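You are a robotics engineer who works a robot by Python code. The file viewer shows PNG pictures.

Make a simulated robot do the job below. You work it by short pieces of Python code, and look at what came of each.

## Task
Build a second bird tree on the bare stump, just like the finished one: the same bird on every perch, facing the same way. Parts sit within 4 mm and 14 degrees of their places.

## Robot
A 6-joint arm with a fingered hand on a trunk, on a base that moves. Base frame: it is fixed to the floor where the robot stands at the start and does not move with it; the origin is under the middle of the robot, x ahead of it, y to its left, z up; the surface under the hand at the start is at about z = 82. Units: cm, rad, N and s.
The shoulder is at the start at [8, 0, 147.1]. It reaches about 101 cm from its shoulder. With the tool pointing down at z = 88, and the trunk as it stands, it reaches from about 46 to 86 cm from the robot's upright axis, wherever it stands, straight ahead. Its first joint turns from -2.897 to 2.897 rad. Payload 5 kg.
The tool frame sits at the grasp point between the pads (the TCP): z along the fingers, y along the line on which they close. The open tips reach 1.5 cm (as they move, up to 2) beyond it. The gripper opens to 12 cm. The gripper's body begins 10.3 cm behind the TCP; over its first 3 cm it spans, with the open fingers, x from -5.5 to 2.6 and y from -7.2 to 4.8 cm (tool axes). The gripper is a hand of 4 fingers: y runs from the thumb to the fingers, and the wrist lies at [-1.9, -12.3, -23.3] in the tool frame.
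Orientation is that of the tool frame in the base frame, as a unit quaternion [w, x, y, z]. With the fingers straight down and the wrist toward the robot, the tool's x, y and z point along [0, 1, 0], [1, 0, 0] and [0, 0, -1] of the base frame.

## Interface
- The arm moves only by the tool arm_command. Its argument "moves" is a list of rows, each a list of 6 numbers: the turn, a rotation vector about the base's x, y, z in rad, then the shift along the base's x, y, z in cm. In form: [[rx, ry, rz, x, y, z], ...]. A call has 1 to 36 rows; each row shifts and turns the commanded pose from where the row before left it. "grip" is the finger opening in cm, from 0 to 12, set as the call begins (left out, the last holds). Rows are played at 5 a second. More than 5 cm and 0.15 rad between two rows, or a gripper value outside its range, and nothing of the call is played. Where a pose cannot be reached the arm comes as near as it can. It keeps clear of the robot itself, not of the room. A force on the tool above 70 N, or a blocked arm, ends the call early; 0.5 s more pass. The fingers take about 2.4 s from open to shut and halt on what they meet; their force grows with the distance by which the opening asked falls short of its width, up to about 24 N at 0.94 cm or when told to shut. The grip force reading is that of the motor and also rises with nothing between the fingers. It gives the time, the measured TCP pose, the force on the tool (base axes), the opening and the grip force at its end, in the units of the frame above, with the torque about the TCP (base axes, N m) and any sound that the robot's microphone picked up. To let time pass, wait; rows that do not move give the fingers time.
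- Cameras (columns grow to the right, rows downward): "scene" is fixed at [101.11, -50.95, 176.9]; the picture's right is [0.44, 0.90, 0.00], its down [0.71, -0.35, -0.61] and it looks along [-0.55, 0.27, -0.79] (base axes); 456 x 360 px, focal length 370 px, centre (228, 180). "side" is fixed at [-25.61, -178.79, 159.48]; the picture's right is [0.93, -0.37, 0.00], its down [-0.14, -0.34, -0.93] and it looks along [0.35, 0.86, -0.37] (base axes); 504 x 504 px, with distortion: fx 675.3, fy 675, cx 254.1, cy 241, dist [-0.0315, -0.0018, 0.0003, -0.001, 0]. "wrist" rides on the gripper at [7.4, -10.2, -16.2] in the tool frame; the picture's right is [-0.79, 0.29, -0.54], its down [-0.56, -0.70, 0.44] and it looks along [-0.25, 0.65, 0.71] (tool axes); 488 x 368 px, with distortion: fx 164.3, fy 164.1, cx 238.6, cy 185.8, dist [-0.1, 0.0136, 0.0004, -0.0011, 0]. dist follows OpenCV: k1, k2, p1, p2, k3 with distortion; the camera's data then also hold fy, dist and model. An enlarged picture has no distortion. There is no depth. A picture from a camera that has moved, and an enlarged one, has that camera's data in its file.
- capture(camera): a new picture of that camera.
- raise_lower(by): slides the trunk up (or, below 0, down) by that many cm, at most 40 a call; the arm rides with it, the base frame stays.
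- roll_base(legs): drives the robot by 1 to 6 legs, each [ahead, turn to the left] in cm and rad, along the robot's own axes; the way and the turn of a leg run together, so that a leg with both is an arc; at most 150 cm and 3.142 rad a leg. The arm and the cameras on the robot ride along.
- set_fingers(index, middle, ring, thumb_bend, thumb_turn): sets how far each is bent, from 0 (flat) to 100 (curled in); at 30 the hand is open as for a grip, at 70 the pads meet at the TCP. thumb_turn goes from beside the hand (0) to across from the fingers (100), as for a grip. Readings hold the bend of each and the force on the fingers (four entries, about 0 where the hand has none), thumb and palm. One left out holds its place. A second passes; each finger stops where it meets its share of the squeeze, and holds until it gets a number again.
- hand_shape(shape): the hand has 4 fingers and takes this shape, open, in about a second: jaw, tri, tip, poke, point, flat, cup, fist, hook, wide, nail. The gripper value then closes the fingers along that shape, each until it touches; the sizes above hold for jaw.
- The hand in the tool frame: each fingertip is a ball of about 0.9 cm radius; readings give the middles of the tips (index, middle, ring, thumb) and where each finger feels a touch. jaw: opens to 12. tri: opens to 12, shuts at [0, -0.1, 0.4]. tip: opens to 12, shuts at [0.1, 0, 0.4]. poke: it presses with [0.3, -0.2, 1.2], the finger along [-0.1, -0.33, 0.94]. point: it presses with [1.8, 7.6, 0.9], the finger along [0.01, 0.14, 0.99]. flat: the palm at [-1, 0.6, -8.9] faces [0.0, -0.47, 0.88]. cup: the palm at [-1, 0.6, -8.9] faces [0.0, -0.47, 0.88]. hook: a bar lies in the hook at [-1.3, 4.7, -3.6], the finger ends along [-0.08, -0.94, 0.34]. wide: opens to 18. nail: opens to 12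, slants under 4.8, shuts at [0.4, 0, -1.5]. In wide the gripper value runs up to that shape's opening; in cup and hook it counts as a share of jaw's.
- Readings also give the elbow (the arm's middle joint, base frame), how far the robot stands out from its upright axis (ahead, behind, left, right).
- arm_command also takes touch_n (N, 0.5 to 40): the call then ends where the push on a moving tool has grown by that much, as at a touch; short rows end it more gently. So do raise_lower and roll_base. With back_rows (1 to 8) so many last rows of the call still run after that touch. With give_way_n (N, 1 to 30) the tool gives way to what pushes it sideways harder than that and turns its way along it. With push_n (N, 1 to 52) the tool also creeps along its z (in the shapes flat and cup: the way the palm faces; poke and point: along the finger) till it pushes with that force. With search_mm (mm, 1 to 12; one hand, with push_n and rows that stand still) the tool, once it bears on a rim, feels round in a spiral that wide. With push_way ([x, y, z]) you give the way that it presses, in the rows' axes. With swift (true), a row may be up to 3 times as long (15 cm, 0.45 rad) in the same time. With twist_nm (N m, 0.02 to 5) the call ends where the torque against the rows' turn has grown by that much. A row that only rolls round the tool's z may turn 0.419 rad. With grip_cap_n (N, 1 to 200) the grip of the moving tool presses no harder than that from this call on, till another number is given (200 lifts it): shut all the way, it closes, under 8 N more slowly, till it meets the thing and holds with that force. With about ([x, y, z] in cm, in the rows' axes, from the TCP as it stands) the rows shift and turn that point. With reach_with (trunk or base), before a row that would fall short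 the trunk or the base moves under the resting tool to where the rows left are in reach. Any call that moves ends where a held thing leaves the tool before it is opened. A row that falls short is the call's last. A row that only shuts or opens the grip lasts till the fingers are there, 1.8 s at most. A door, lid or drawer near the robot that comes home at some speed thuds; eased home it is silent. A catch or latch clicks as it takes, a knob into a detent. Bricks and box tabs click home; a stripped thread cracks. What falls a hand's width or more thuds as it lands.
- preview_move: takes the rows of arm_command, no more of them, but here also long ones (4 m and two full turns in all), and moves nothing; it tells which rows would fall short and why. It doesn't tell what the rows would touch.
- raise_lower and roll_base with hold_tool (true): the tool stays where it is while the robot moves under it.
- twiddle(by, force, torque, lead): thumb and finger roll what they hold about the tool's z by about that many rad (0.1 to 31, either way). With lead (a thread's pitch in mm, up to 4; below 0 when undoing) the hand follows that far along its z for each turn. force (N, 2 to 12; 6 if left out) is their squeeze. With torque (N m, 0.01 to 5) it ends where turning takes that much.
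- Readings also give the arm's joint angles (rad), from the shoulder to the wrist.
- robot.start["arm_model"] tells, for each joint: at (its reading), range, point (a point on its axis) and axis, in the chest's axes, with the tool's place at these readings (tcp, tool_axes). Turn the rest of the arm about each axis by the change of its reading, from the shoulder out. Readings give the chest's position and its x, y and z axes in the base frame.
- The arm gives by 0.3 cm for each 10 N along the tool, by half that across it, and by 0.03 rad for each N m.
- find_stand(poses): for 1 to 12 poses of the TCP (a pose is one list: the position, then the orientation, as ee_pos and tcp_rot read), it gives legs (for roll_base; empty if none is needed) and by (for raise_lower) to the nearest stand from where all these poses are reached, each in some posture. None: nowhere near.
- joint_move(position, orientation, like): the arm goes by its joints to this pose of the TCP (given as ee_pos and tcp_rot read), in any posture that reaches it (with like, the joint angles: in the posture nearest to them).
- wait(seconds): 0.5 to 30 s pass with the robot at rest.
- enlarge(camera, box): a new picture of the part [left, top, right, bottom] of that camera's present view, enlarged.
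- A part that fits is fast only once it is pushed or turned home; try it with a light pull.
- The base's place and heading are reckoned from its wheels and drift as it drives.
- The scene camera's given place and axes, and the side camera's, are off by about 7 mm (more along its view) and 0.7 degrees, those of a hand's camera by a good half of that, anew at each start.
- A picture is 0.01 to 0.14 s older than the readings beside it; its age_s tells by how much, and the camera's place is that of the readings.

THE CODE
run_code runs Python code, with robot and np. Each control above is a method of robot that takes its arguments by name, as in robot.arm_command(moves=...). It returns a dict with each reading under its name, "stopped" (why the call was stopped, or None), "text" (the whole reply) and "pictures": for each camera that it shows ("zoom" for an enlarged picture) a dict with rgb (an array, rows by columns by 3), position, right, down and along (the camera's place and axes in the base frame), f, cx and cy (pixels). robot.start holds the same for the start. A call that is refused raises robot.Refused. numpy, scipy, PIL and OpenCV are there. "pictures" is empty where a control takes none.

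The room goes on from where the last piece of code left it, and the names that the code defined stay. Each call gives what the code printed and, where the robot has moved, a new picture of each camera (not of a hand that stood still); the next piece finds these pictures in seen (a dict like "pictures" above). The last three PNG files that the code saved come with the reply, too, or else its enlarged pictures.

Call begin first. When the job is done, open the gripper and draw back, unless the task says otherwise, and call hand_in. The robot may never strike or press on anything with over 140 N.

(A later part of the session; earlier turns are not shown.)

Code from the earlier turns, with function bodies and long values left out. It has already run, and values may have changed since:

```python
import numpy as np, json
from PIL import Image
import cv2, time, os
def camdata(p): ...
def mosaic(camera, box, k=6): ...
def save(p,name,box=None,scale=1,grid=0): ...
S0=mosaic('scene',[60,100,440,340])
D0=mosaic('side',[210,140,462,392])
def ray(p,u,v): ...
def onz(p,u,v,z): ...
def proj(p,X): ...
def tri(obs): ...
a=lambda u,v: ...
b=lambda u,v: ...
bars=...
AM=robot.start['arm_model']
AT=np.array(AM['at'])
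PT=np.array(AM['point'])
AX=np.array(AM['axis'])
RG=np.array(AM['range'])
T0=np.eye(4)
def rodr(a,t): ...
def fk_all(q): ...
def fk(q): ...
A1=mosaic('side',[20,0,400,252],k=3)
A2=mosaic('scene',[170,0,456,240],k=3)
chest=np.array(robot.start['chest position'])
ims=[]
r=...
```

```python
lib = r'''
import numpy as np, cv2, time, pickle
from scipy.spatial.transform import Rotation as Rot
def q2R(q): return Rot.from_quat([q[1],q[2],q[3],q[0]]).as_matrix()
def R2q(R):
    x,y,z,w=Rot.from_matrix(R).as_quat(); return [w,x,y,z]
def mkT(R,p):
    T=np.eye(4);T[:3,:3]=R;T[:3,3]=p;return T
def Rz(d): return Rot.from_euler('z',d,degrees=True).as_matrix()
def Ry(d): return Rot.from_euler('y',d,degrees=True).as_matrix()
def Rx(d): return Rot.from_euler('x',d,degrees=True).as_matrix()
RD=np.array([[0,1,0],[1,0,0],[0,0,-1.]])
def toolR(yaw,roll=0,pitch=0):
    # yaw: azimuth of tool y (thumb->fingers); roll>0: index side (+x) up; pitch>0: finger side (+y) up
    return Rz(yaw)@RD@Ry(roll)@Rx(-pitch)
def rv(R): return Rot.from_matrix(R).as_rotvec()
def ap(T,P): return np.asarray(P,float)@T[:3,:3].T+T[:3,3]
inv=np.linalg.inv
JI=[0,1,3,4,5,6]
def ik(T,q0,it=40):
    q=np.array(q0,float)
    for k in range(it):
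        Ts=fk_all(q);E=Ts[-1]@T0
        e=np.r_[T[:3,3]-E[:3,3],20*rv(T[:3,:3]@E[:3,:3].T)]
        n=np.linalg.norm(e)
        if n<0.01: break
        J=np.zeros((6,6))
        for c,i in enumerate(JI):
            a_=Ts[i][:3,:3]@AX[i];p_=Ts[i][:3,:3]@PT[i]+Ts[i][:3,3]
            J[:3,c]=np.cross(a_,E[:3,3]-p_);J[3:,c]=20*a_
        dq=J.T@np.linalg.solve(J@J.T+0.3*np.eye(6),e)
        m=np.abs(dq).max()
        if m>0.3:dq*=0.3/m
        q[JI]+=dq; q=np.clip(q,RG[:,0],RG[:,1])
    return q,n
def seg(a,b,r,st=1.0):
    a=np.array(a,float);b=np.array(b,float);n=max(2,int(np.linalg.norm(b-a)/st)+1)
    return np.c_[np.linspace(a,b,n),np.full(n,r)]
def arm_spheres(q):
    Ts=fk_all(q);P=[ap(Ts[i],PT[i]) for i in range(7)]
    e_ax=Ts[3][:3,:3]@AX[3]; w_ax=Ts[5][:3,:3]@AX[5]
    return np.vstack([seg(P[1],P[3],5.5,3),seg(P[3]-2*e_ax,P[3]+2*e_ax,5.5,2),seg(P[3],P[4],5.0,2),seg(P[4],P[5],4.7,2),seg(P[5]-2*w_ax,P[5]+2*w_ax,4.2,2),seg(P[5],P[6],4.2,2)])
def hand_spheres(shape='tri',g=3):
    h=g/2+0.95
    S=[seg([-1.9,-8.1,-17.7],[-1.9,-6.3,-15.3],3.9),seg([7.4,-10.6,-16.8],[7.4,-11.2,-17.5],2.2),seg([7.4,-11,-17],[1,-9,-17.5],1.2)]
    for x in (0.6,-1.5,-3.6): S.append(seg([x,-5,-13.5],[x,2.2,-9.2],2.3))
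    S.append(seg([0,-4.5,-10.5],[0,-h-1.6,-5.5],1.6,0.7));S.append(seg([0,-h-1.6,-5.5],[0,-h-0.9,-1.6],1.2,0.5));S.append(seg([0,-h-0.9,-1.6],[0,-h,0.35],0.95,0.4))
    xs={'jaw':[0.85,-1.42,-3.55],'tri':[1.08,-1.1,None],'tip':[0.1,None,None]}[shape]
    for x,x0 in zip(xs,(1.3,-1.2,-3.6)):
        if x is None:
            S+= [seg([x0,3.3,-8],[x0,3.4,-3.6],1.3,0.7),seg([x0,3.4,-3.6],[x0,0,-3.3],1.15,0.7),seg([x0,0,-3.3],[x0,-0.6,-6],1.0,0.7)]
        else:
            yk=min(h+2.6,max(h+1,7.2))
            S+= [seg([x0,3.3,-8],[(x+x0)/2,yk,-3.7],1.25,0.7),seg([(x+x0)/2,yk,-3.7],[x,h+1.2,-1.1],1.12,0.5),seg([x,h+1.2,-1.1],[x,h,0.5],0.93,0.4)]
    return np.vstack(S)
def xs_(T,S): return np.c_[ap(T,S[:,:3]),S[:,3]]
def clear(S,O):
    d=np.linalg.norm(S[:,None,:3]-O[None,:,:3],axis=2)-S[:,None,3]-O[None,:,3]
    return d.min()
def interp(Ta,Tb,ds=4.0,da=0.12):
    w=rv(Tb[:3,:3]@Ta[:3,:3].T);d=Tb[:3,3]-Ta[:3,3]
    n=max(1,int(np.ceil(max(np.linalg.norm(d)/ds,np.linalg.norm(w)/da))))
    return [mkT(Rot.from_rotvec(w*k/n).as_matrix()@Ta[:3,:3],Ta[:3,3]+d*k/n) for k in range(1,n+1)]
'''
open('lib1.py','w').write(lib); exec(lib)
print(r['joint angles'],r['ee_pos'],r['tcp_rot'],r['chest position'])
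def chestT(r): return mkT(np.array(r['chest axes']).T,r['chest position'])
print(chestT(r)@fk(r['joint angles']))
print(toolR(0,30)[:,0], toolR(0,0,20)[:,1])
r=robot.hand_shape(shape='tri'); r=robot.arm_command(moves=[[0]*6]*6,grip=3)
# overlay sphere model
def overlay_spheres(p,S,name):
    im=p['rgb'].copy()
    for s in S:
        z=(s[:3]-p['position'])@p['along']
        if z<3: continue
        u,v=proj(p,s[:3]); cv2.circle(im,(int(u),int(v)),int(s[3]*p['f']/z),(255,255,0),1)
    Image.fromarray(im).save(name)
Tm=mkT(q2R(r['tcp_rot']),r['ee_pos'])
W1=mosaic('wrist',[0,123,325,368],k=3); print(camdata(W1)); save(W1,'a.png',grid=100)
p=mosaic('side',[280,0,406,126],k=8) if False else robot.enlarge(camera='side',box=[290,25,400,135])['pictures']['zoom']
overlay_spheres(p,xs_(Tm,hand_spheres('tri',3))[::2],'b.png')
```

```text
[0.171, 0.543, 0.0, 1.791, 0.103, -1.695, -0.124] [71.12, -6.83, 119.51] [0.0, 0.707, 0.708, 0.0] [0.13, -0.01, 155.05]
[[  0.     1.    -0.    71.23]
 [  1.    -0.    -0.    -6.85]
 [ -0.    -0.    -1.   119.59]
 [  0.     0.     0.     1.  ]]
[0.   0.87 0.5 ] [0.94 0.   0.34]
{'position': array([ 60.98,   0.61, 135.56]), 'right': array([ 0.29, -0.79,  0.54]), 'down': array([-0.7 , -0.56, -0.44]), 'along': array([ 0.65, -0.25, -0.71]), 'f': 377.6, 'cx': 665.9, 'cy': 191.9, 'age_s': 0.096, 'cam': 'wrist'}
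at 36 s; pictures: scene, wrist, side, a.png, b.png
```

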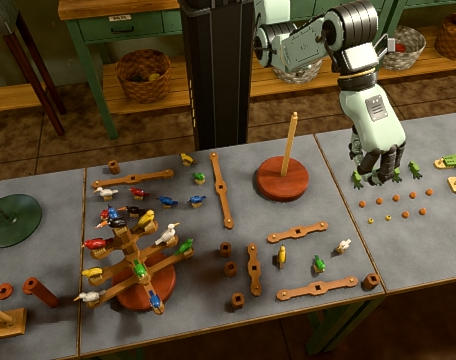

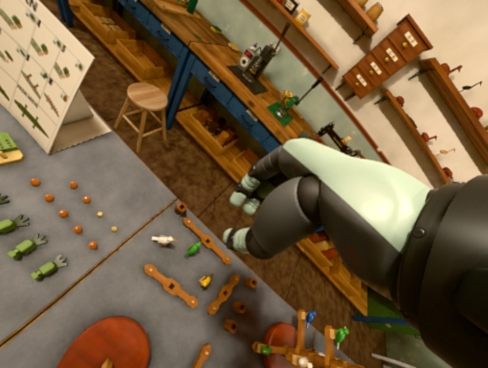

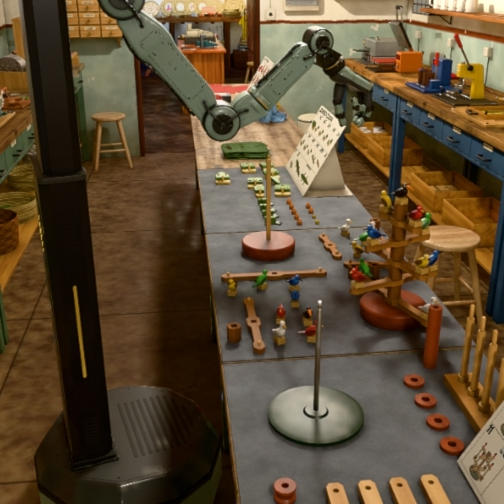

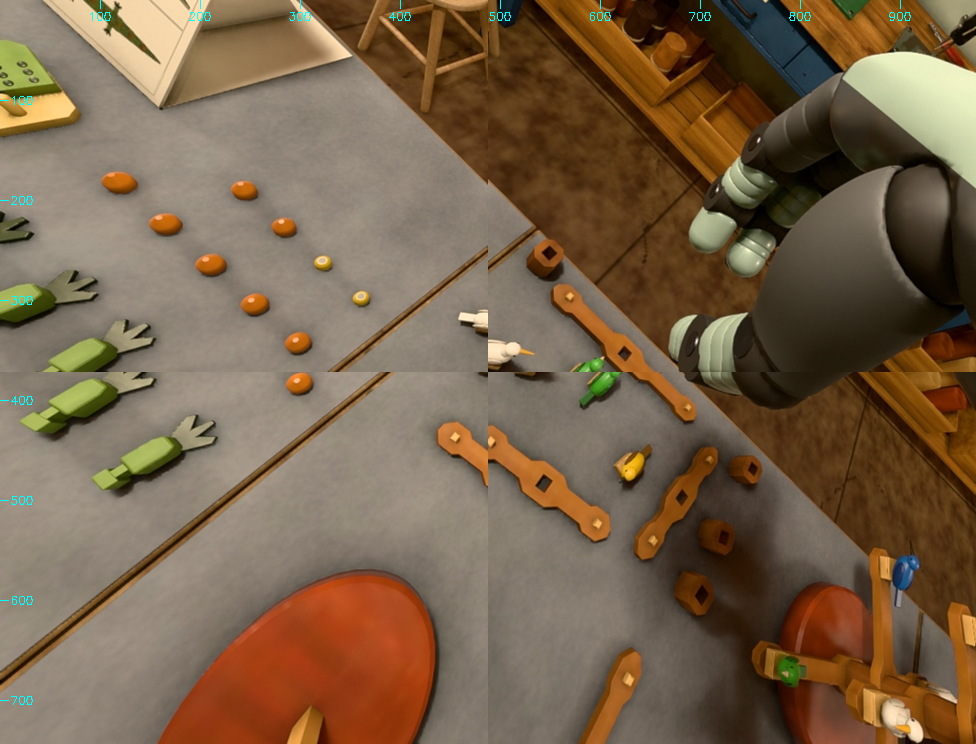

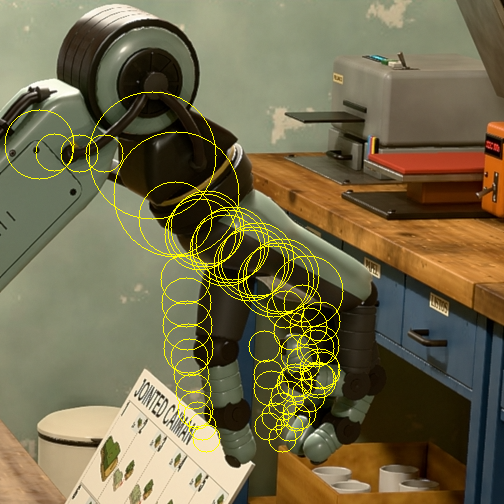

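```python
lib = r'''
SZ={'scene':(456,360),'side':(504,504),'wrist':(488,368)}
def Tnom(p):
    R=np.array([p['right'],p['down'],p['along']]).T;U,_,Vt=np.linalg.svd(R)
    return mkT(U@Vt,p['position'])
def campose(v):
    if v['cam']=='wrist': return v['WB']@v['Tn']@CAL['wrist']
    return v['Tn']@CAL[v['cam']]
def C(v):
    T=campose(v);R=T[:3,:3]@v['Rv']
    return {'position':T[:3,3],'right':R[:,0],'down':R[:,1],'along':R[:,2],'f':v['f'],'cx':v['cx'],'cy':v['cy']}
def view(camera,target,size,px=None,kmax=6,up=(0,0,1),mag=1.0):
    # size: (w,h) in cm at the target
    if np.isscalar(size): size=(size,size)
    base=robot.capture(camera=camera)['pictures'][camera] if camera=='wrist' else robot.start['pictures'][camera]
    v={'cam':camera,'Tn':Tnom(base),'WB':ST['WB'].copy()}
    T=campose(v);target=np.array(target,float)
    z=target-T[:3,3];dist=np.linalg.norm(z);z/=dist
    x=np.cross(z,up)
    if np.linalg.norm(x)<0.05: x=np.cross(z,[1,0,0])
    x/=np.linalg.norm(x);y=np.cross(z,x)
    v['Rv']=T[:3,:3].T@np.array([x,y,z]).T
    f=base['f']*kmax*mag if px is None else px*dist/size[0]
    w=int(size[0]*f/dist);h=int(size[1]*f/dist)
    v.update(f=f,cx=(w-1)/2,cy=(h-1)/2)
    uu,vv=np.meshgrid(np.arange(w),np.arange(h))
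    D=np.stack([(uu-v['cx'])/f,(vv-v['cy'])/f,np.ones_like(uu,float)],-1)@v['Rv'].T
    ok=D[...,2]>0.15;D[...,2]=np.maximum(D[...,2],0.15)
    nb={k:base[k] for k in base if k in('f','fy','cx','cy','dist')};nb.update(position=np.zeros(3),right=np.eye(3)[0],down=np.eye(3)[1],along=np.eye(3)[2])
    uv=proj(nb,D[::4,::4].reshape(-1,3))[ok[::4,::4].ravel()]
    W,H=SZ[camera]
    uv=uv[(uv[:,0]>-5)&(uv[:,0]<W+5)&(uv[:,1]>-5)&(uv[:,1]<H+5)]
    out=np.zeros((h,w,3),np.uint8);v['rgb']=out
    if len(uv)==0: return v
    lo=np.maximum(uv.min(0)-1,0);hi=np.minimum(uv.max(0)+1,[W,H])
    tw,th=W/kmax,H/kmax;m=5 if camera=='wrist' else 1
    nx=max(1,int(np.ceil((hi[0]-lo[0]-m)/(tw-m))));ny=max(1,int(np.ceil((hi[1]-lo[1]-m)/(th-m))))
    cxs=np.linspace(lo[0]+tw/2,hi[0]-tw/2,nx) if nx>1 else [(lo[0]+hi[0])/2]
    cys=np.linspace(lo[1]+th/2,hi[1]-th/2,ny) if ny>1 else [(lo[1]+hi[1])/2]
    best=np.zeros((h,w));acc=np.zeros((h,w,3));ws=np.zeros((h,w))
    for cy_ in cys:
        for cx_ in cxs:
            l=float(np.clip(cx_-tw/2,0,W-tw));t=float(np.clip(cy_-th/2,0,H-th))
            if not ((uv[:,0]>l)&(uv[:,0]<l+tw)&(uv[:,1]>t)&(uv[:,1]<t+th)).any(): continue
            p=robot.enlarge(camera=camera,box=[l,t,l+tw,t+th])['pictures']['zoom']
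            U=(p['cx']-0.5+p['f']*D[...,0]/D[...,2]).astype(np.float32);V=(p['cy']-0.5+p['f']*D[...,1]/D[...,2]).astype(np.float32)
            hh,ww=p['rgb'].shape[:2]
            sc=np.clip(np.minimum(np.minimum(U,ww-1-U),np.minimum(V,hh-1-V)),0,40)*ok
            acc+=cv2.remap(p['rgb'],U,V,cv2.INTER_CUBIC)*sc[...,None];ws+=sc
    v['rgb']=(acc/np.maximum(ws,1e-6)[...,None]).clip(0,255).astype(np.uint8)
    return v
def upd(r):
    ST['r']=r;ST['q']=np.array(r['joint angles']);ST['chest']=chestT(r);ST['Tm']=mkT(q2R(r['tcp_rot']),r['ee_pos']);return r
def Tw(): return ST['WB']@ST['Tm']
def Tc(): return ST['WB']@ST['Tc']
def sync(): ST['Tc']=ST['Tm'].copy()
def obstacles(skip=()):
    return np.vstack([v for k,v in OBS.items() if k not in skip])
def check(Tlist,shape=None,g=None,q=None,chest=None,WB=None,skip=(),held=None,start=None):
    q=ST['q'].copy() if q is None else q;chest=ST['chest'] if chest is None else chest;WB=ST['WB'] if WB is None else WB
    shape=shape or ST['r']['shape'];g=ST['r']['opening'] if g is None else g
    HS=hand_spheres(shape,g)
    if held is not None: HS=np.vstack([HS,held])
    WC=WB@chest;CW=inv(WC);O=obstacles(skip);Oa=obstacles()
    res={'arm':99,'hand':99,'err':0,'lim':9,'dq':0,'self':99,'q5':9}
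    prev=Tc() if start is None else start
    for Tg in Tlist:
        for T in interp(prev,Tg,2.0,0.08):
            q2,e=ik(CW@T,q);res['dq']=max(res['dq'],np.abs(q2-q).max());q=q2
            res['err']=max(res['err'],e);res['lim']=min(res['lim'],np.minimum(q-RG[:,0],RG[:,1]-q)[JI].min());res['q5']=min(res['q5'],abs(q[5]))
            A0=arm_spheres(q);A=xs_(WC,A0);Hh=xs_(T,HS)
            res['arm']=min(res['arm'],clear(A,Oa),(A[:,2]-A[:,3]).min()-ZT)
            res['hand']=min(res['hand'],clear(Hh,O))
            res['self']=min(res['self'],(np.linalg.norm(A0[5:,:2]-[-6,0],axis=1)-A0[5:,3]-7).min())
        prev=Tg
    res={k:round(float(x),2) for k,x in res.items()};res['q']=q
    return res
def rows_for(Tlist,ds=4.0,da=0.12):
    prev=Tc();rows=[];Rb=ST['WB'][:3,:3].T
    for Tg in Tlist:
        for T in interp(prev,Tg,ds,da):
            rows.append(list(Rb@rv(T[:3,:3]@prev[:3,:3].T))+list(Rb@(T[:3,3]-prev[:3,3])));prev=T
    return rows
def play(rows,**kw):
    rows=[[float(x) for x in w] for w in rows]
    for i in range(0,len(rows),36):
        ch=rows[i:i+36];r=upd(robot.arm_command(moves=ch,**kw));kw.pop('grip',None)
        for w in ch:
            ST['Tc']=mkT(Rot.from_rotvec(w[:3]).as_matrix()@ST['Tc'][:3,:3],ST['Tc'][:3,3]+w[3:])
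        extra=[l for l in r['text'].split('\n') if any(s in l.lower() for s in('sound','short','thud','click','stop','left the','heard','sank','sunk','felt'))]
        if extra: print('!!',extra)
        dev=np.linalg.norm(ST['Tc'][:3,3]-ST['Tm'][:3,3])
        if r['stopped'] or dev>0.45 or 'push_n' in kw or 'give_way_n' in kw:
            if r['stopped'] or dev>0.45: print('stopped:',r['stopped'],'dev %.2f'%dev)
            sync()
            if r['stopped'] or dev>0.45: return r
    return r
def go(Tlist,ds=4.0,da=0.12,mh=1.0,ma=1.5,skip=(),held=None,nocheck=False,**kw):
    if isinstance(Tlist,np.ndarray): Tlist=[Tlist]
    if not nocheck:
        c=check(Tlist,skip=skip,held=held,g=kw.get('grip'))
        if c['err']>0.05 or c['arm']<ma or c['hand']<mh or c['lim']<0.02 or c['dq']>0.6: raise RuntimeError('check failed %s'%c)
    return play(rows_for(Tlist,ds,da),**kw)
def P_(x,y,z,yaw=0,roll=0,pitch=0): return mkT(toolR(yaw,roll,pitch),[x,y,z])
def shifted(T,d):
    T=T.copy();T[:3,3]+=d;return T
def status():
    r=ST['r'];T=Tw();print('t',r['t'],'p',T[:3,3],'cmd',Tc()[:3,3],'F',r['contact_force'],'open',r['opening'],'gf',r['grasp_force'],'ff',r['finger forces'],'q',ST['q'],'chestz',round(ST['chest'][2,3],1))
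'''
open('lib2.py','w').write(lib); exec(lib)
CAL={'wrist':np.eye(4),'scene':np.eye(4),'side':np.eye(4)}
ST={'WB':np.eye(4)}; upd(r); ST['Tc']=P_(71.13,-6.85,119.55); ZT=82.0
print(tri([(S0,*a(295,530)),(D0,700+448,200+165)]))
OBS={'post':seg([46,-5,85],[46,-5,111],1.5),'stump':seg([46,-5,80],[46,-5,80.1],9.5),
     'tree':np.vstack([seg([59,-54,84],[59,-54,100],16),seg([59,-54,100],[59,-54,106],11),seg([59,-54,106],[59,-54,113],5)]),
     'chart':np.vstack([seg([88,35,90],[105,85,90],14,4),seg([88,35,104],[105,85,104],8,4)]),'rod':seg([30,-82,82],[30,-82,112],4)}
t0=time.time()
VS=view('scene',[52,-28,86],(90,62),mag=1);VD=view('side',[47,-28,92],(66,50))
print(time.time()-t0,VS['rgb'].shape,VD['rgb'].shape)
VW=[view('wrist',[66,-18,83],(40,40))]
save(VW[0],'a.png',grid=100)
print(onz(robot.start['pictures']['side'],320,415,84),onz(robot.start['pictures']['side'],432,362,82),onz(robot.start['pictures']['side'],306,196,82),onz(robot.start['pictures']['side'],352,195,82))
```

```text
(array([ 58.87, -54.95, 111.48]), [array([-13.5,  40.3]), array([-31.7, -18.1])])
41.024747133255005 (1299, 1886, 3) (1122, 1481, 3)
[ 23.81 -87.93  84.  ] [ 55.79 -77.93  82.  ] [80.92 35.34 82.  ] [97.38 30.08 82.  ]
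at 36 s; pictures: a.png
```

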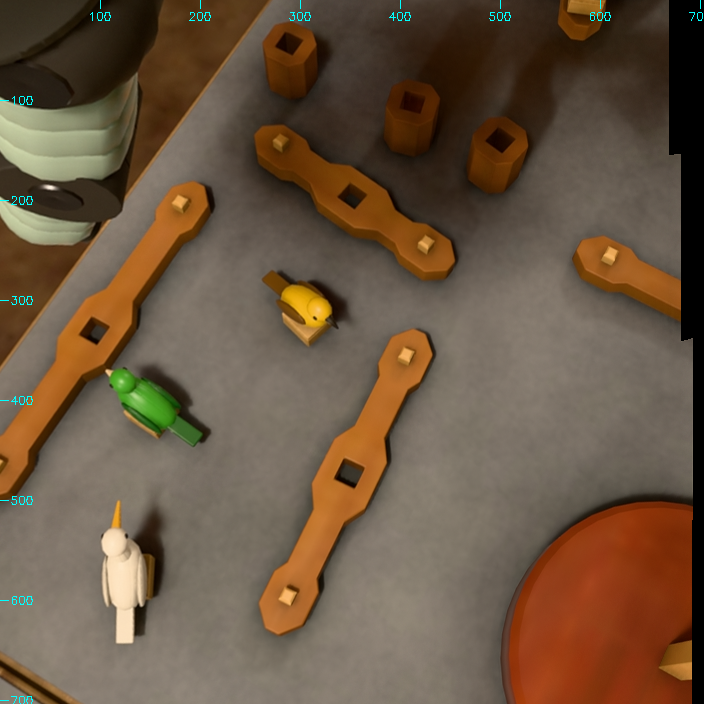

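```python
OBS['rod']=np.vstack([seg([25,-89,82],[25,-89,112],4),seg([57,-79,82],[57,-79,100],4)])
poses=[P_(72,-18,114,45),P_(72,-22,106,0,0,0),P_(62,-28,116,-50,10,10),P_(62,-22,114,-90,0,0),P_(42,-45,116,-70,-10,0),P_(44,-42,112,-10,0,0),P_(35,-52,108,-45,0,0)]
q=None;st=None
for T in poses:
    c=check([T],q=q,start=st);print(T[:3,3],c);q=c['q'];st=T
print(robot.preview_move(moves=rows_for(poses,20,0.6))['text'])
```

```text
[ 72. -18. 114.] {'arm': 9.49, 'hand': 21.35, 'err': 0.0, 'lim': 0.3, 'dq': 0.1, 'self': 10.76, 'q5': 1.67, 'q': array([ 0.46,  0.74,  0.  ,  1.23,  0.61, -1.71, -1.08])}
[ 72. -22. 106.] {'arm': 9.14, 'hand': 15.44, 'err': 0.0, 'lim': 0.34, 'dq': 0.08, 'self': 10.02, 'q5': 1.32, 'q': array([ 0.43,  0.52,  0.  ,  1.39,  0.26, -1.32, -0.42])}
[ 62. -28. 116.] {'arm': 9.25, 'hand': 11.39, 'err': 0.0, 'lim': 0.55, 'dq': 0.07, 'self': 6.94, 'q5': 1.33, 'q': array([ 0.45,  0.29,  0.  ,  1.99, -0.19, -1.46,  0.43])}
[ 62. -22. 114.] {'arm': 7.44, 'hand': 11.81, 'err': 0.0, 'lim': 0.06, 'dq': 0.08, 'self': 7.17, 'q5': 1.5, 'q': array([ 0.18,  0.49,  0.  ,  1.68, -0.69, -1.95,  1.05])}
[ 42. -45. 116.] {'arm': 7.66, 'hand': 5.09, 'err': 0.0, 'lim': 0.07, 'dq': 0.06, 'self': 7.07, 'q5': 1.76, 'q': array([ 0.8 ,  0.37,  0.  ,  1.97, -0.39, -1.76,  0.17])}
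[ 44. -42. 112.] {'arm': 19.16, 'hand': 3.16, 'err': 0.0, 'lim': 0.26, 'dq': 0.07, 'self': 5.8, 'q5': 1.68, 'q': array([ 1.06,  0.36,  0.  ,  1.84,  0.49, -1.73, -0.69])}
[ 35. -52. 108.] {'arm': 19.4, 'hand': 2.85, 'err': 0.0, 'lim': 0.3, 'dq': 0.05, 'self': 4.75, 'q5': 1.5, 'q': array([ 1.21,  0.32,  0.  ,  1.78,  0.25, -1.5 , -0.37])}
every row is in reach
fingertips at the last pose, as now bent (base frame): [[37.5, -52.9, 107.5], [35.9, -54.5, 107.5], [32.1, -53.8, 114.5], [33.2, -50.2, 107.6]]
at 36 s; pictures: scene, wrist, side
```

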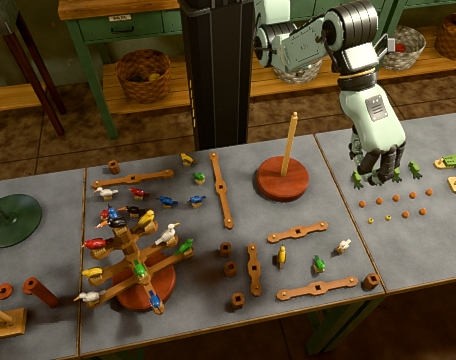

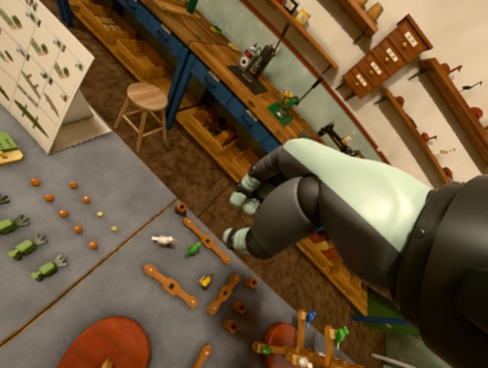

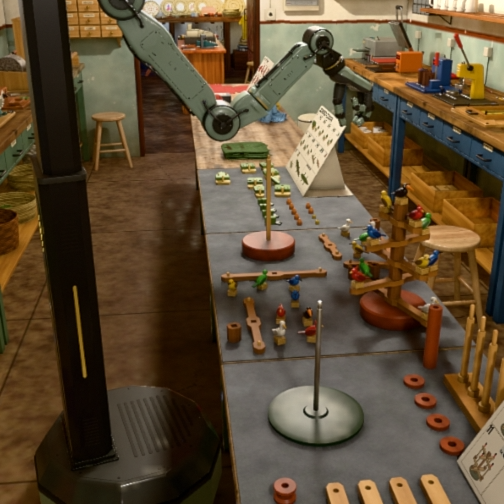

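```python
tg=[([68,-18,83],(40,40)),([68,-18,83],(36,36)),([62,-18,83],(42,42)),([66,-14,83],(44,44))]
for T,(t,s) in zip(poses[:4],tg):
    go(T); r=upd(robot.wait(seconds=0.5)); status(); print((ST['chest']@fk(ST['q']))[:3,3], np.degrees(rv(Tw()[:3,:3]@T[:3,:3].T)))
    VW.append(view('wrist',t,s))
def sheet(ims,name,h=None,cols=None):
    ims=[(i['rgb'] if isinstance(i,dict) else i) for i in ims]
    h=h or max(i.shape[0] for i in ims)
    ims=[cv2.resize(i,(int(i.shape[1]*h/i.shape[0]),h),interpolation=cv2.INTER_AREA if h<i.shape[0] else cv2.INTER_CUBIC) for i in ims]
    cols=cols or len(ims);rows=[np.hstack(ims[i:i+cols]) for i in range(0,len(ims),cols)]
    W=max(x.shape[1] for x in rows)
    Image.fromarray(np.vstack([np.pad(x,((0,0),(0,W-x.shape[1]),(0,0))) for x in rows])).save(name)
sheet(VW[1:],'a.png',650,2)
```

```text
t 38.8 p [ 71.91 -17.92 113.93] cmd [ 72. -18. 114.] F [-0.2, 0.2, 0.9] open 3.01 gf 0.1 ff [0.0, 0.1, 0.1, 0.0, 0.0, 0.0] q [ 0.46  0.74  0.    1.23  0.61 -1.7  -1.08] chestz 155.0
[ 71.95 -18.   113.96] [ 0.02 -0.26 -0.13]
t 41.1 p [ 72.04 -21.96 105.94] cmd [ 72. -22. 106.] F [-0.5, 0.5, 0.5] open 3.01 gf 0.0 ff [0.1, 0.1, 0.0, 0.0, 0.0, 0.0] q [ 0.43  0.52  0.    1.39  0.26 -1.32 -0.42] chestz 155.1
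[ 71.92 -22.11 106.11] [-0.08  0.08  0.  ]
t 43.8 p [ 62.01 -27.97 116.03] cmd [ 62. -28. 116.] F [-0.3, -0.8, -0.7] open 3.01 gf 0.0 ff [0.0, 0.0, 0.1, 0.0, 0.1, 0.0] q [ 0.45  0.29  0.    1.98 -0.19 -1.46  0.44] chestz 155.1
[ 62.02 -28.   116.17] [ 0.09  0.06 -0.01]
t 46.1 p [ 62.08 -21.78 114.02] cmd [ 62. -22. 114.] F [0.0, -1.0, -0.2] open 3.01 gf 0.0 ff [0.0, 0.0, 0.1, 0.0, 0.0, 0.1] q [ 0.18  0.5   0.    1.68 -0.69 -1.95  1.05] chestz 155.1
[ 61.93 -22.04 114.13] [-0.11 -0.   -0.23]
at 46 s; pictures: scene, wrist, side, a.png
```

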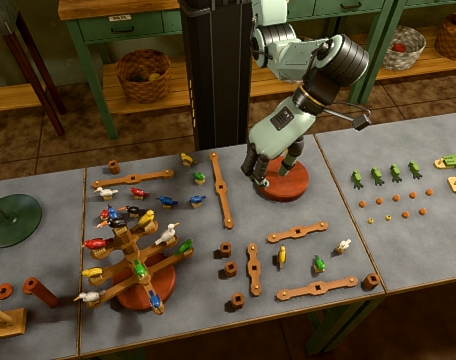

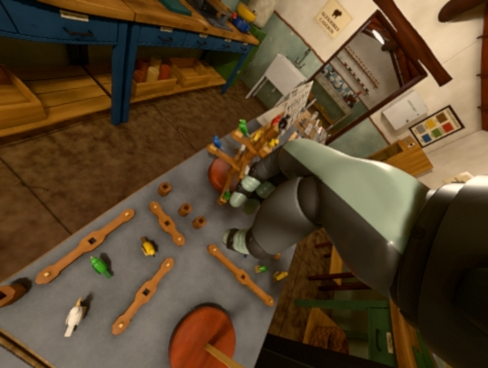

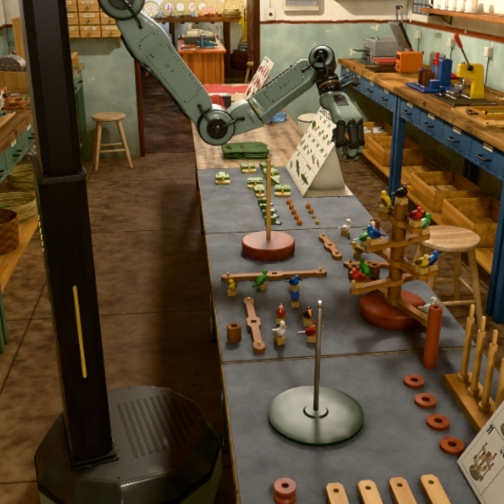

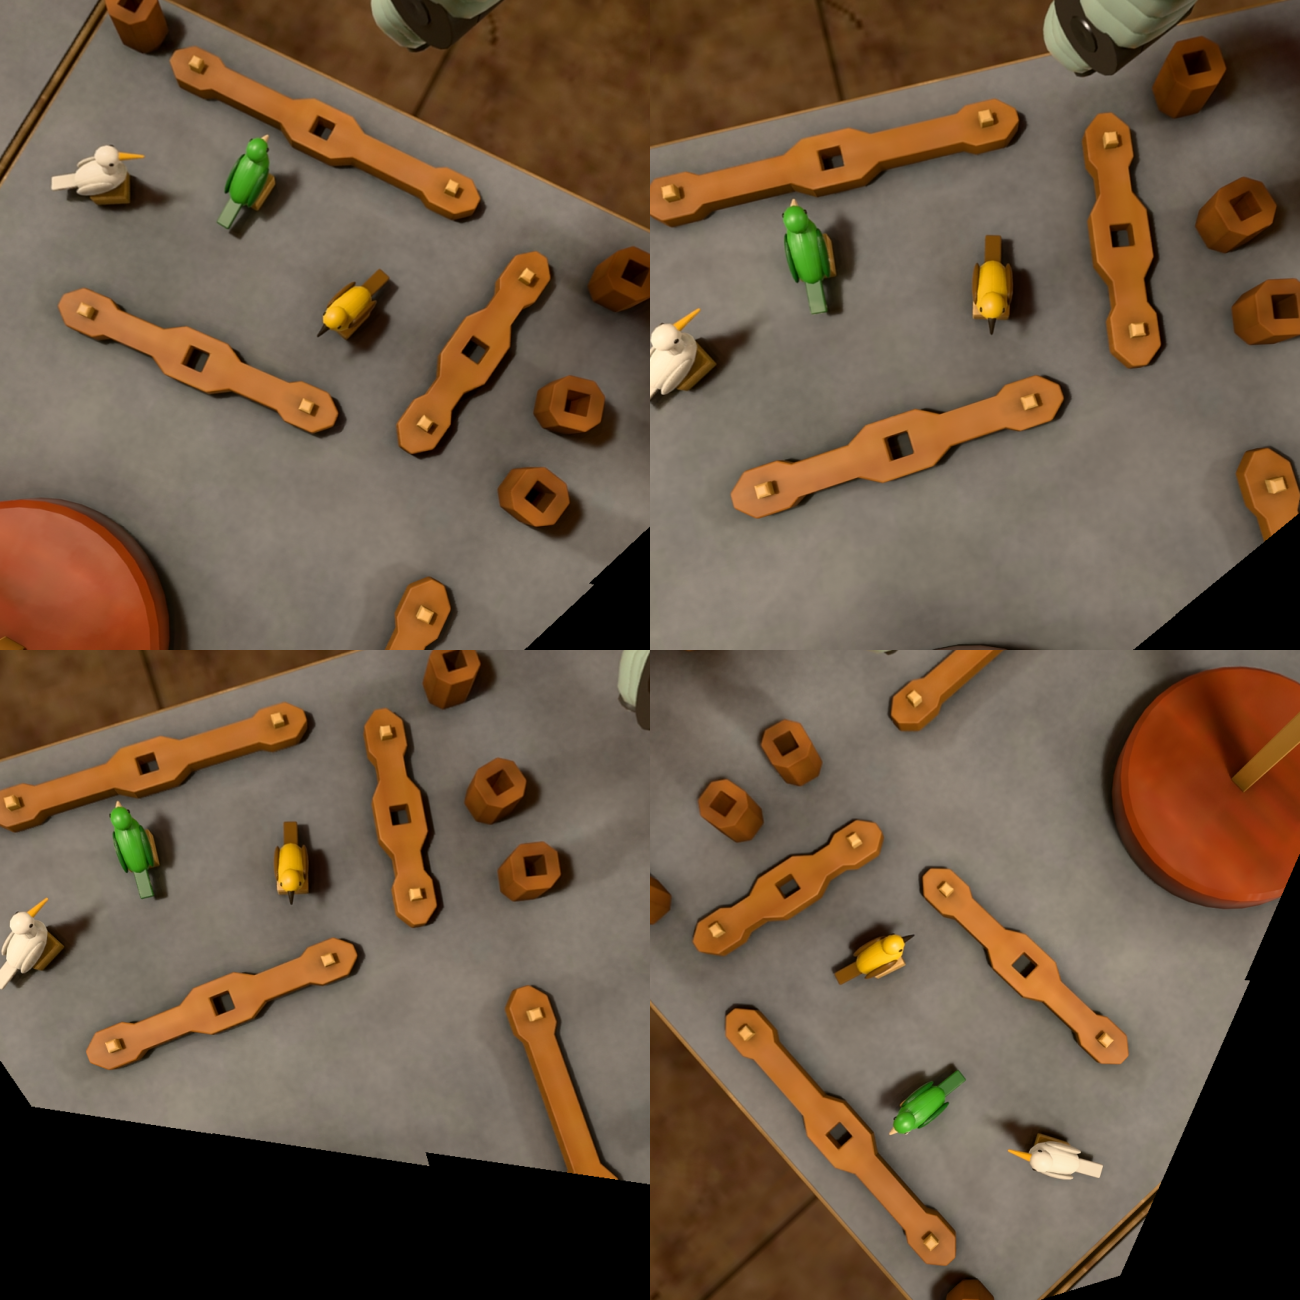

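```python
VW[0]['Tc']=P_(71.13,-6.85,119.55)
for v,T in zip(VW[1:],poses): v['Tc']=T
_view=view
def view(camera,*a_,**k):
    v=_view(camera,*a_,**k); v['Tc']=ST['Tc'].copy(); v['Tm']=ST['Tm'].copy(); v['q']=ST['q'].copy(); v['chest']=ST['chest'].copy(); return v
poses[4]=P_(42,-42,117,-70,-10,0);poses[5]=P_(40,-42,113,-15);poses[6]=P_(33,-54,108,-50)
tg=[([42,-22,83],(50,50)),([33,-38,83],(50,50)),([32,-44,83],(42,42))]
for T,(t,s) in zip(poses[4:],tg):
    go(T); r=upd(robot.wait(seconds=0.5)); status()
    VW.append(view('wrist',t,s))
sheet(VW[5:],'a.png',700,2)
```

```text
t 49.2 p [ 41.83 -42.21 116.83] cmd [ 42. -42. 117.] F [-0.1, -0.3, -0.3] open 3.01 gf 0.1 ff [0.1, 0.1, 0.0, 0.1, 0.0, 0.0] q [ 0.76  0.34  0.    2.04 -0.42 -1.81  0.18] chestz 155.1
t 52.6 p [ 40.04 -41.94 113.11] cmd [ 40. -42. 113.] F [-0.2, -0.5, -0.2] open 3.01 gf 0.1 ff [0.0, 0.1, 0.1, 0.0, 0.1, 0.0] q [ 1.12  0.32  0.    1.94  0.49 -1.78 -0.64] chestz 155.1
t 54.9 p [ 33.04 -53.97 108.15] cmd [ 33. -54. 108.] F [-0.3, -0.7, -0.2] open 3.01 gf 0.1 ff [0.1, 0.1, 0.0, 0.0, 0.0, 0.0] q [ 1.24  0.33  0.    1.76  0.22 -1.48 -0.32] chestz 155.1
at 55 s; pictures: scene, wrist, side, a.png
```

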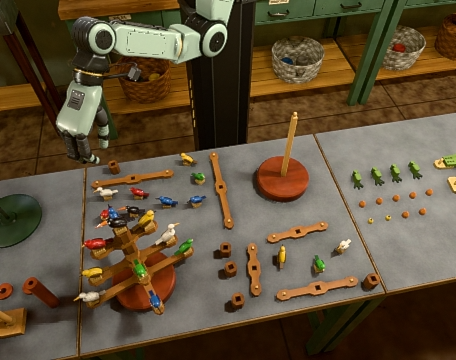

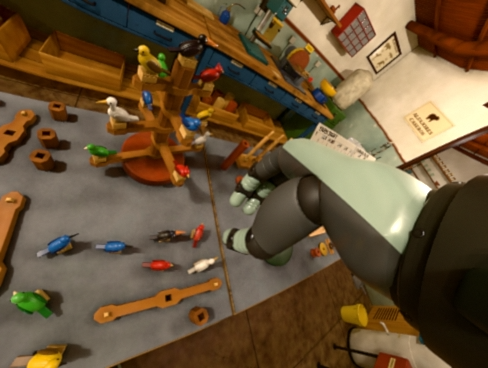

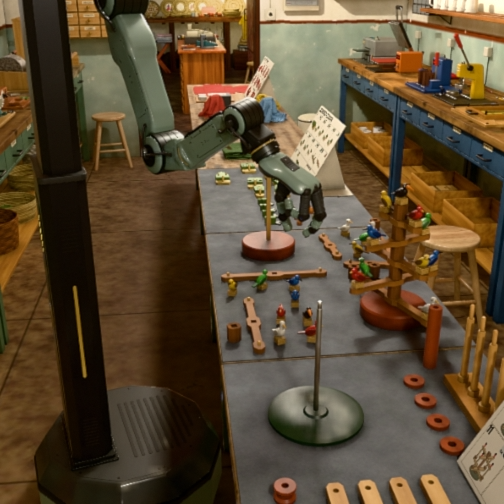

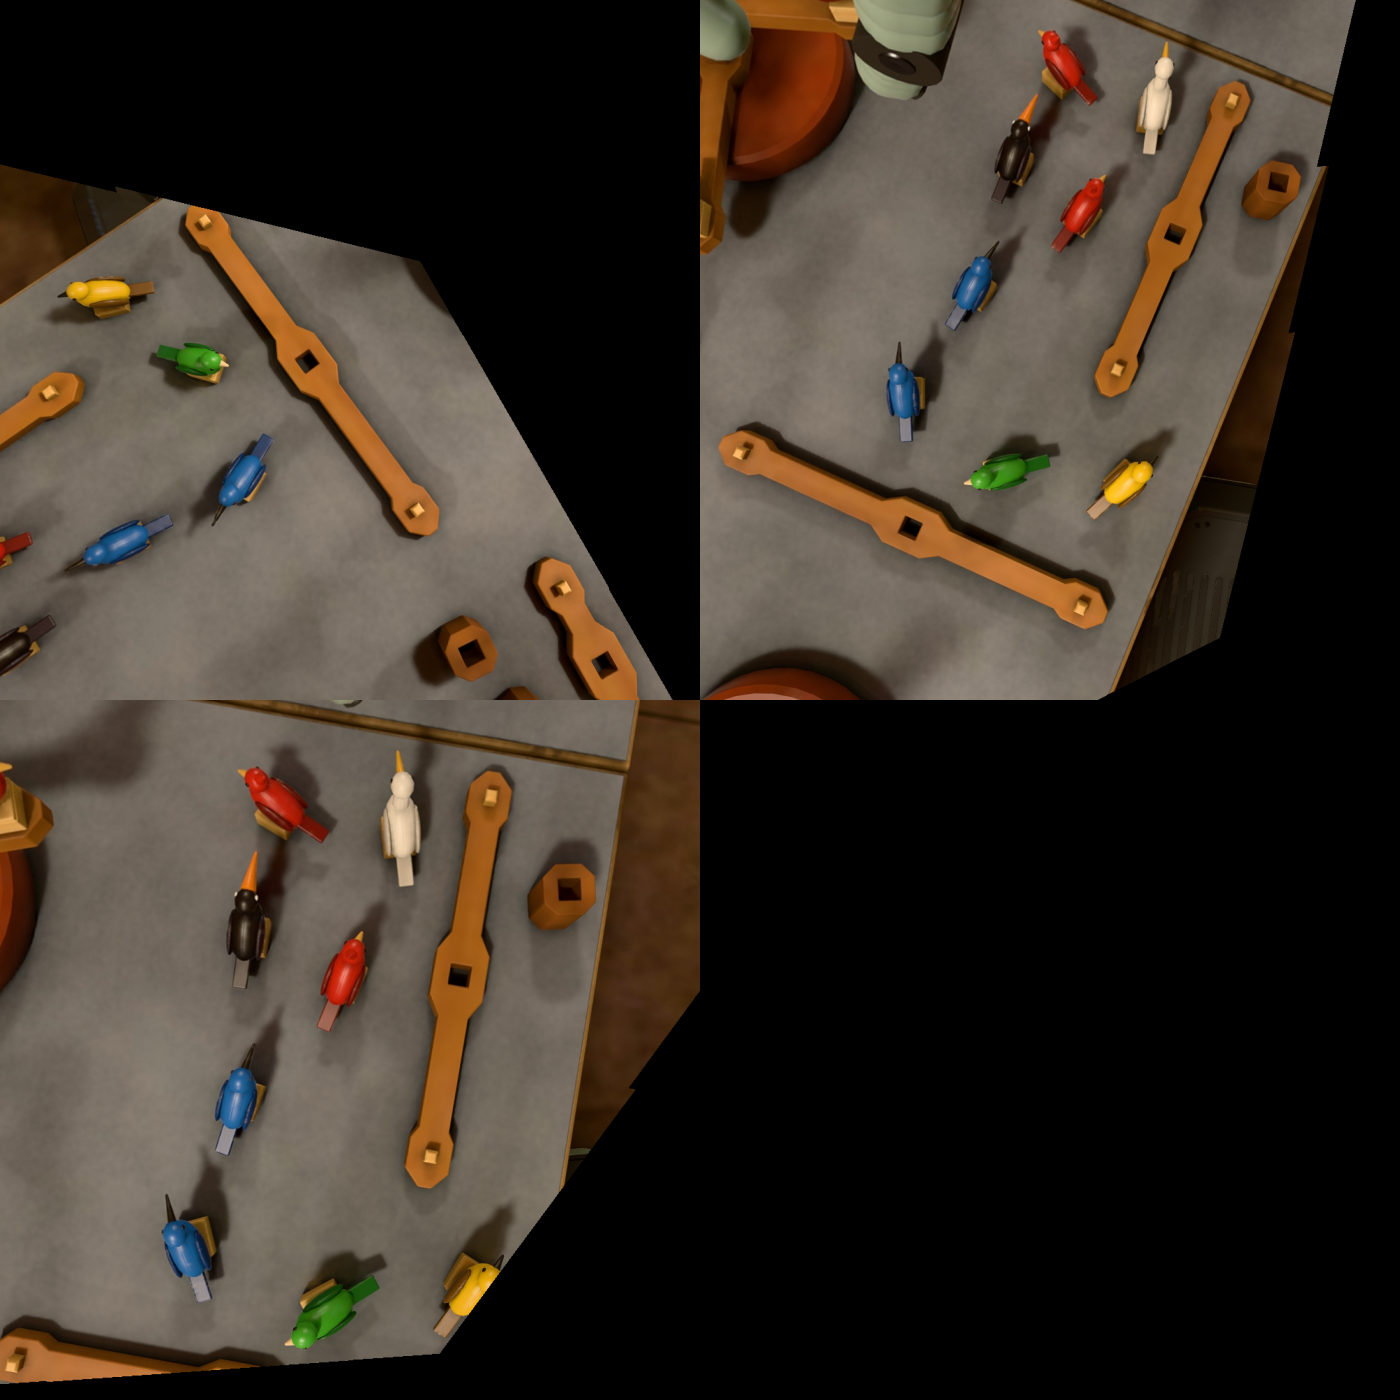

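```python
from scipy.optimize import least_squares
VW[7]['rgb'].shape
VT=view('wrist',[58,-54,99],(36,40))
clicks={0:(None,0,0,{'E-':(181,202),'Eh':(94,330),'Df':(281,142),'Dh':(352,195),'Dn':(426,243),'C-':(407,355),'Ch':(349,472),'C+':(288,595),'Bf':(609,255),'sF':(290,43),'sM':(413,102),'sN':(500,139)}),
1:(650,0,0,{'E+':(198,64),'Eh':(322,128),'E-':(453,188),'Df':(528,276),'Dh':(475,350),'Dn':(425,423),'C-':(307,406),'Ch':(196,359),'C+':(86,310),'Bf':(425,614),'sM':(577,404),'sN':(540,496)}),
2:(650,650,0,{'E+':(670,193),'Eh':(831,158),'E-':(987,117),'Df':(1110,138),'Dh':(1121,235),'Dn':(1137,329),'C-':(1031,401),'Ch':(899,445),'C+':(765,490),'Bf':(1276,485),'sF':(1197,63),'sM':(1247,204)}),
3:(650,0,650,{'E+':(12,802),'Eh':(147,764),'E-':(278,720),'Df':(386,731),'Dh':(400,814),'Dn':(416,894),'C-':(329,959),'Ch':(222,1002),'C+':(113,1046),'Bf':(535,1014),'sF':(456,661),'sM':(500,783),'sN':(535,866)}),
4:(650,650,650,{'Bf':(915,698),'sN':(786,742),'sM':(723,803),'Dn':(855,840),'Dh':(788,886),'Df':(716,930),'C-':(946,888),'Ch':(1024,965),'C+':(1107,1040),'E-':(746,1032),'Eh':(839,1135),'E+':(932,1241)}),
5:(700,0,0,{'Bn':(205,221),'Bh':(307,360),'Bf':(417,510),'A+':(50,392),'Dn':(563,588),'Dh':(604,664),'sN':(470,653)}),
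6:(700,700,0,{'A-':(1232,101),'Ah':(1175,233),'A+':(1117,369),'s1':(1278,182),'Bf':(741,452),'Bh':(911,528),'Bn':(1081,607)}),
7:(700,0,700,{'A-':(491,796),'Ah':(459,975),'A+':(431,1156),'s1':(569,889),'Bf':(15,1361)})}
obs=[]
for i,(s,ox,oy,d) in clicks.items():
    k=1 if s is None else VW[i]['rgb'].shape[0]/s
    for n,(u,v) in d.items(): obs.append((VW[i],n,(u-ox)*k,(v-oy)*k))
def asview(p,cam): return {'cam':cam,'Tn':Tnom(p),'Rv':np.eye(3),'f':p['f'],'cx':p['cx'],'cy':p['cy'],'rgb':p['rgb'],'WB':np.eye(4)}
S0v=asview(S0,'scene');D0v=asview(D0,'side')
for n,q in {'A-':a(162,255),'Ah':a(377,229),'A+':a(583,190),'Bn':a(862,88),'Bh':a(905,281),'Bf':a(953,485),'C-':b(382,818),'Ch':b(526,789),'C+':b(672,746),'Dn':b(256,886),'Dh':b(265,1007),'Df':b(279,1121),'E-':b(445,1161),'Eh':b(646,1127),'E+':b(850,1081),'s1':a(258,145),'sN':b(94,884),'sM':b(126,999),'sF':b(169,1192),'sC':b(982,1070),'top':b(511,78),'beak':a(152,528)}.items(): obs.append((S0v,n,*q))
for n,q in {'A-':(293,1207),'A+':(232,946),'Bn':(108,797),'Bf':(660,769),'C-':(762,668),'C+':(680,563),'Ah':(261,1087),'s1':(143,1113),'beak':(1222,302),'top':(352,91),'Bh':(386,799),'Ch':(719,629),'sC':(991,479),'sM':(984,747),'sN':(866,755),'Dn':(842,719)}.items(): obs.append((D0v,n,*q))
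names=sorted({o[1] for o in obs})
X0={n:tri([(C(v),u,w) for v,m,u,w in obs if m==n])[0] for n in names}
def dT(x): return mkT(Rot.from_rotvec(x[3:6]).as_matrix(),x[:3])
def res(x):
    for i,c in enumerate(['wrist','scene','side']): CAL[c]=dT(x[6*i:6*i+6])
    R=[x[0:3]/0.4,x[3:6]/0.007,x[6:9]/0.8,x[9:12]/0.012,x[12:15]/0.8,x[15:18]/0.012]
    cams={}
    for i,v in enumerate(VW):
        e=x[18+6*i:24+6*i];R+=[e[:3]/0.08,e[3:]/0.0025]
        cams[id(v)]=C(dict(v,Tn=v['Tn']@dT(e)))
    cams[id(S0v)]=C(S0v);cams[id(D0v)]=C(D0v)
    X=x[18+6*len(VW):].reshape(-1,3)
    for v,n,u,w in obs: R.append((proj(cams[id(v)],X[names.index(n)])-[u,w])/(1.0 if v['cam']=='wrist' else 2))
    return np.concatenate(R)
x0=np.r_[np.zeros(18+6*len(VW)),np.concatenate([X0[n] for n in names])]
s=least_squares(res,x0,x_scale='jac');rr=res(s.x)
print(np.sqrt(np.mean(rr**2)),np.abs(rr).max());print(s.x[:18].reshape(3,6)*[1,1,1,57.3,57.3,57.3]);print(s.x[18:18+6*len(VW)].reshape(-1,6)*[1,1,1,57.3,57.3,57.3])
XP=dict(zip(names,s.x[18+6*len(VW):].reshape(-1,3)))
for n in names: print(n,XP[n])
save(VT,'a.png')
```

```text
0.4787199143313265 1.5083567418884627
[[-0.13 -0.03 -0.16 -0.35 -0.13  0.01]
 [-0.54  0.02  0.53 -0.93 -0.01 -0.06]
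 [ 0.3  -0.08 -0.32  0.11 -0.73 -0.11]]
[[ 0.04 -0.02 -0.03 -0.06  0.06 -0.04]
 [-0.03  0.03  0.04  0.04 -0.04 -0.07]
 [-0.03  0.02  0.03 -0.07 -0.02  0.11]
 [ 0.02 -0.01 -0.03  0.03  0.03 -0.06]
 [-0.01 -0.01  0.    0.02 -0.03 -0.01]
 [ 0.02  0.02 -0.02 -0.06  0.02 -0.02]
 [-0.01 -0.02  0.   -0.01  0.03  0.03]
 [-0.   -0.02  0.01  0.05 -0.06  0.06]]
A+ [ 27.79 -37.    83.96]
A- [ 22.28 -57.99  84.  ]
Ah [ 25.02 -47.56  83.25]
Bf [ 52.46 -27.35  83.91]
Bh [ 40.14 -24.04  83.22]
Bn [ 27.9  -20.85  83.96]
C+ [65.15 -3.95 83.92]
C- [ 62.41 -18.31  83.98]
Ch [ 63.83 -11.11  83.23]
Df [ 73.07 -29.64  83.95]
Dh [ 68.01 -27.46  83.37]
Dn [ 62.97 -25.27  83.99]
E+ [82.26 -6.54 83.81]
E- [ 77.6  -24.15  83.89]
Eh [ 79.98 -15.32  83.27]
beak [ 58.79 -58.72 114.82]
s1 [ 18.68 -51.63  85.44]
sC [84.7  -1.92 85.34]
sF [ 74.08 -35.5   85.48]
sM [ 65.83 -33.39  85.53]
sN [ 60.24 -32.21  85.51]
top [ 45.93  -5.55 111.31]
at 55 s; pictures: a.png
```

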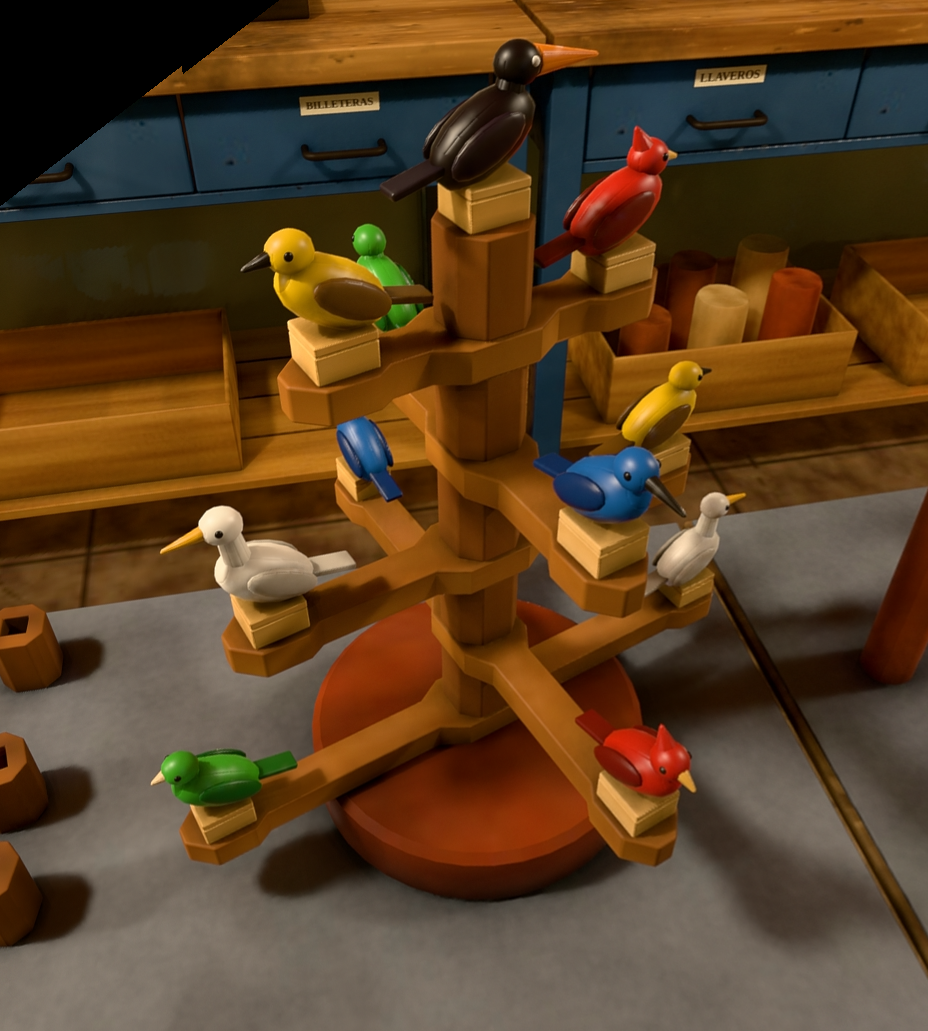

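```python
CAL0={k:v.copy() for k,v in CAL.items()}
for i,v in enumerate(VW): v['Tn0']=v['Tn'].copy(); v['Tn']=v['Tn0']@dT(s.x[18+6*i:24+6*i])
def ortho(v,T,xr,yr,ppc=60,grid=1.0):
    # picture of the plane z=0 of frame T; x right, y up
    xs=np.arange(xr[0],xr[1],1/ppc);ys=np.arange(yr[1],yr[0],-1/ppc)
    X,Y=np.meshgrid(xs,ys);P=ap(T,np.stack([X,Y,0*X],-1).reshape(-1,3))
    uv=proj(C(v),P).reshape(*X.shape,2).astype(np.float32)
    im=cv2.remap(v['rgb'],uv[...,0],uv[...,1],cv2.INTER_CUBIC)
    if grid:
        ov=im.copy()
        for x in np.arange(np.ceil(xr[0]/grid)*grid,xr[1],grid):
            u=int(round((x-xr[0])*ppc));cv2.line(ov,(u,0),(u,im.shape[0]),(0,255,255),1);cv2.putText(im,'%g'%round(x,2),(u+2,10),0,0.35,(255,255,255),1);cv2.putText(ov,'%g'%round(x,2),(u+2,10),0,0.35,(255,255,255),1)
        for y in np.arange(np.ceil(yr[0]/grid)*grid,yr[1],grid):
            u=int(round((yr[1]-y)*ppc));cv2.line(ov,(0,u),(im.shape[1],u),(0,255,255),1);cv2.putText(im,'%g'%round(y,2),(2,u-2),0,0.35,(255,255,255),1);cv2.putText(ov,'%g'%round(y,2),(2,u-2),0,0.35,(255,255,255),1)
        im=cv2.addWeighted(im,0.7,ov,0.3,0)
    return im
def PZ(x,y,z,yaw): return mkT(Rz(yaw),[x,y,z])
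def barT(h,p,m):
    d=XP[p]-XP[m];return PZ(*XP[h][:2],83.25,np.degrees(np.arctan2(d[1],d[0])))
TB={'A':barT('Ah','A+','A-'),'B':barT('Bh','Bf','Bn'),'C':barT('Ch','C+','C-'),'D':barT('Dh','Df','Dn'),'E':barT('Eh','E+','E-')}
Image.fromarray(np.vstack([ortho(VW[2],TB['C'],(-10,10),(-2.5,2.5),70),ortho(VW[1],TB['D'],(-10,10),(-2.5,2.5),70),ortho(VW[6],TB['B'],(-5,15),(-2.5,2.5),70)])).save('a.png')
sheet([ortho(VW[7],PZ(*XP['s1'],0),(-2.5,2.5),(-2.5,2.5),70),ortho(VW[1],PZ(*XP['sM'],0),(-2.5,2.5),(-2.5,2.5),70),ortho(VW[1],PZ(*XP['sN'],0),(-2.5,2.5),(-2.5,2.5),70),ortho(VW[2],PZ(*XP['sF'],0),(-2.5,2.5),(-2.5,2.5),70)],'b.png')
v1=view('scene',XP['top']-[0,0,1.5],(6,7),px=400);v2=view('side',XP['top']-[0,0,1.5],(6,7),px=400);v3=view('scene',[45.93,-5.55,86],(6,7),px=400);v4=view('side',[45.93,-5.55,86],(6,7),px=400)
sheet([v1,v2,v3,v4],'c.png')
```

```text
at 55 s; pictures: a.png, b.png, c.png
```

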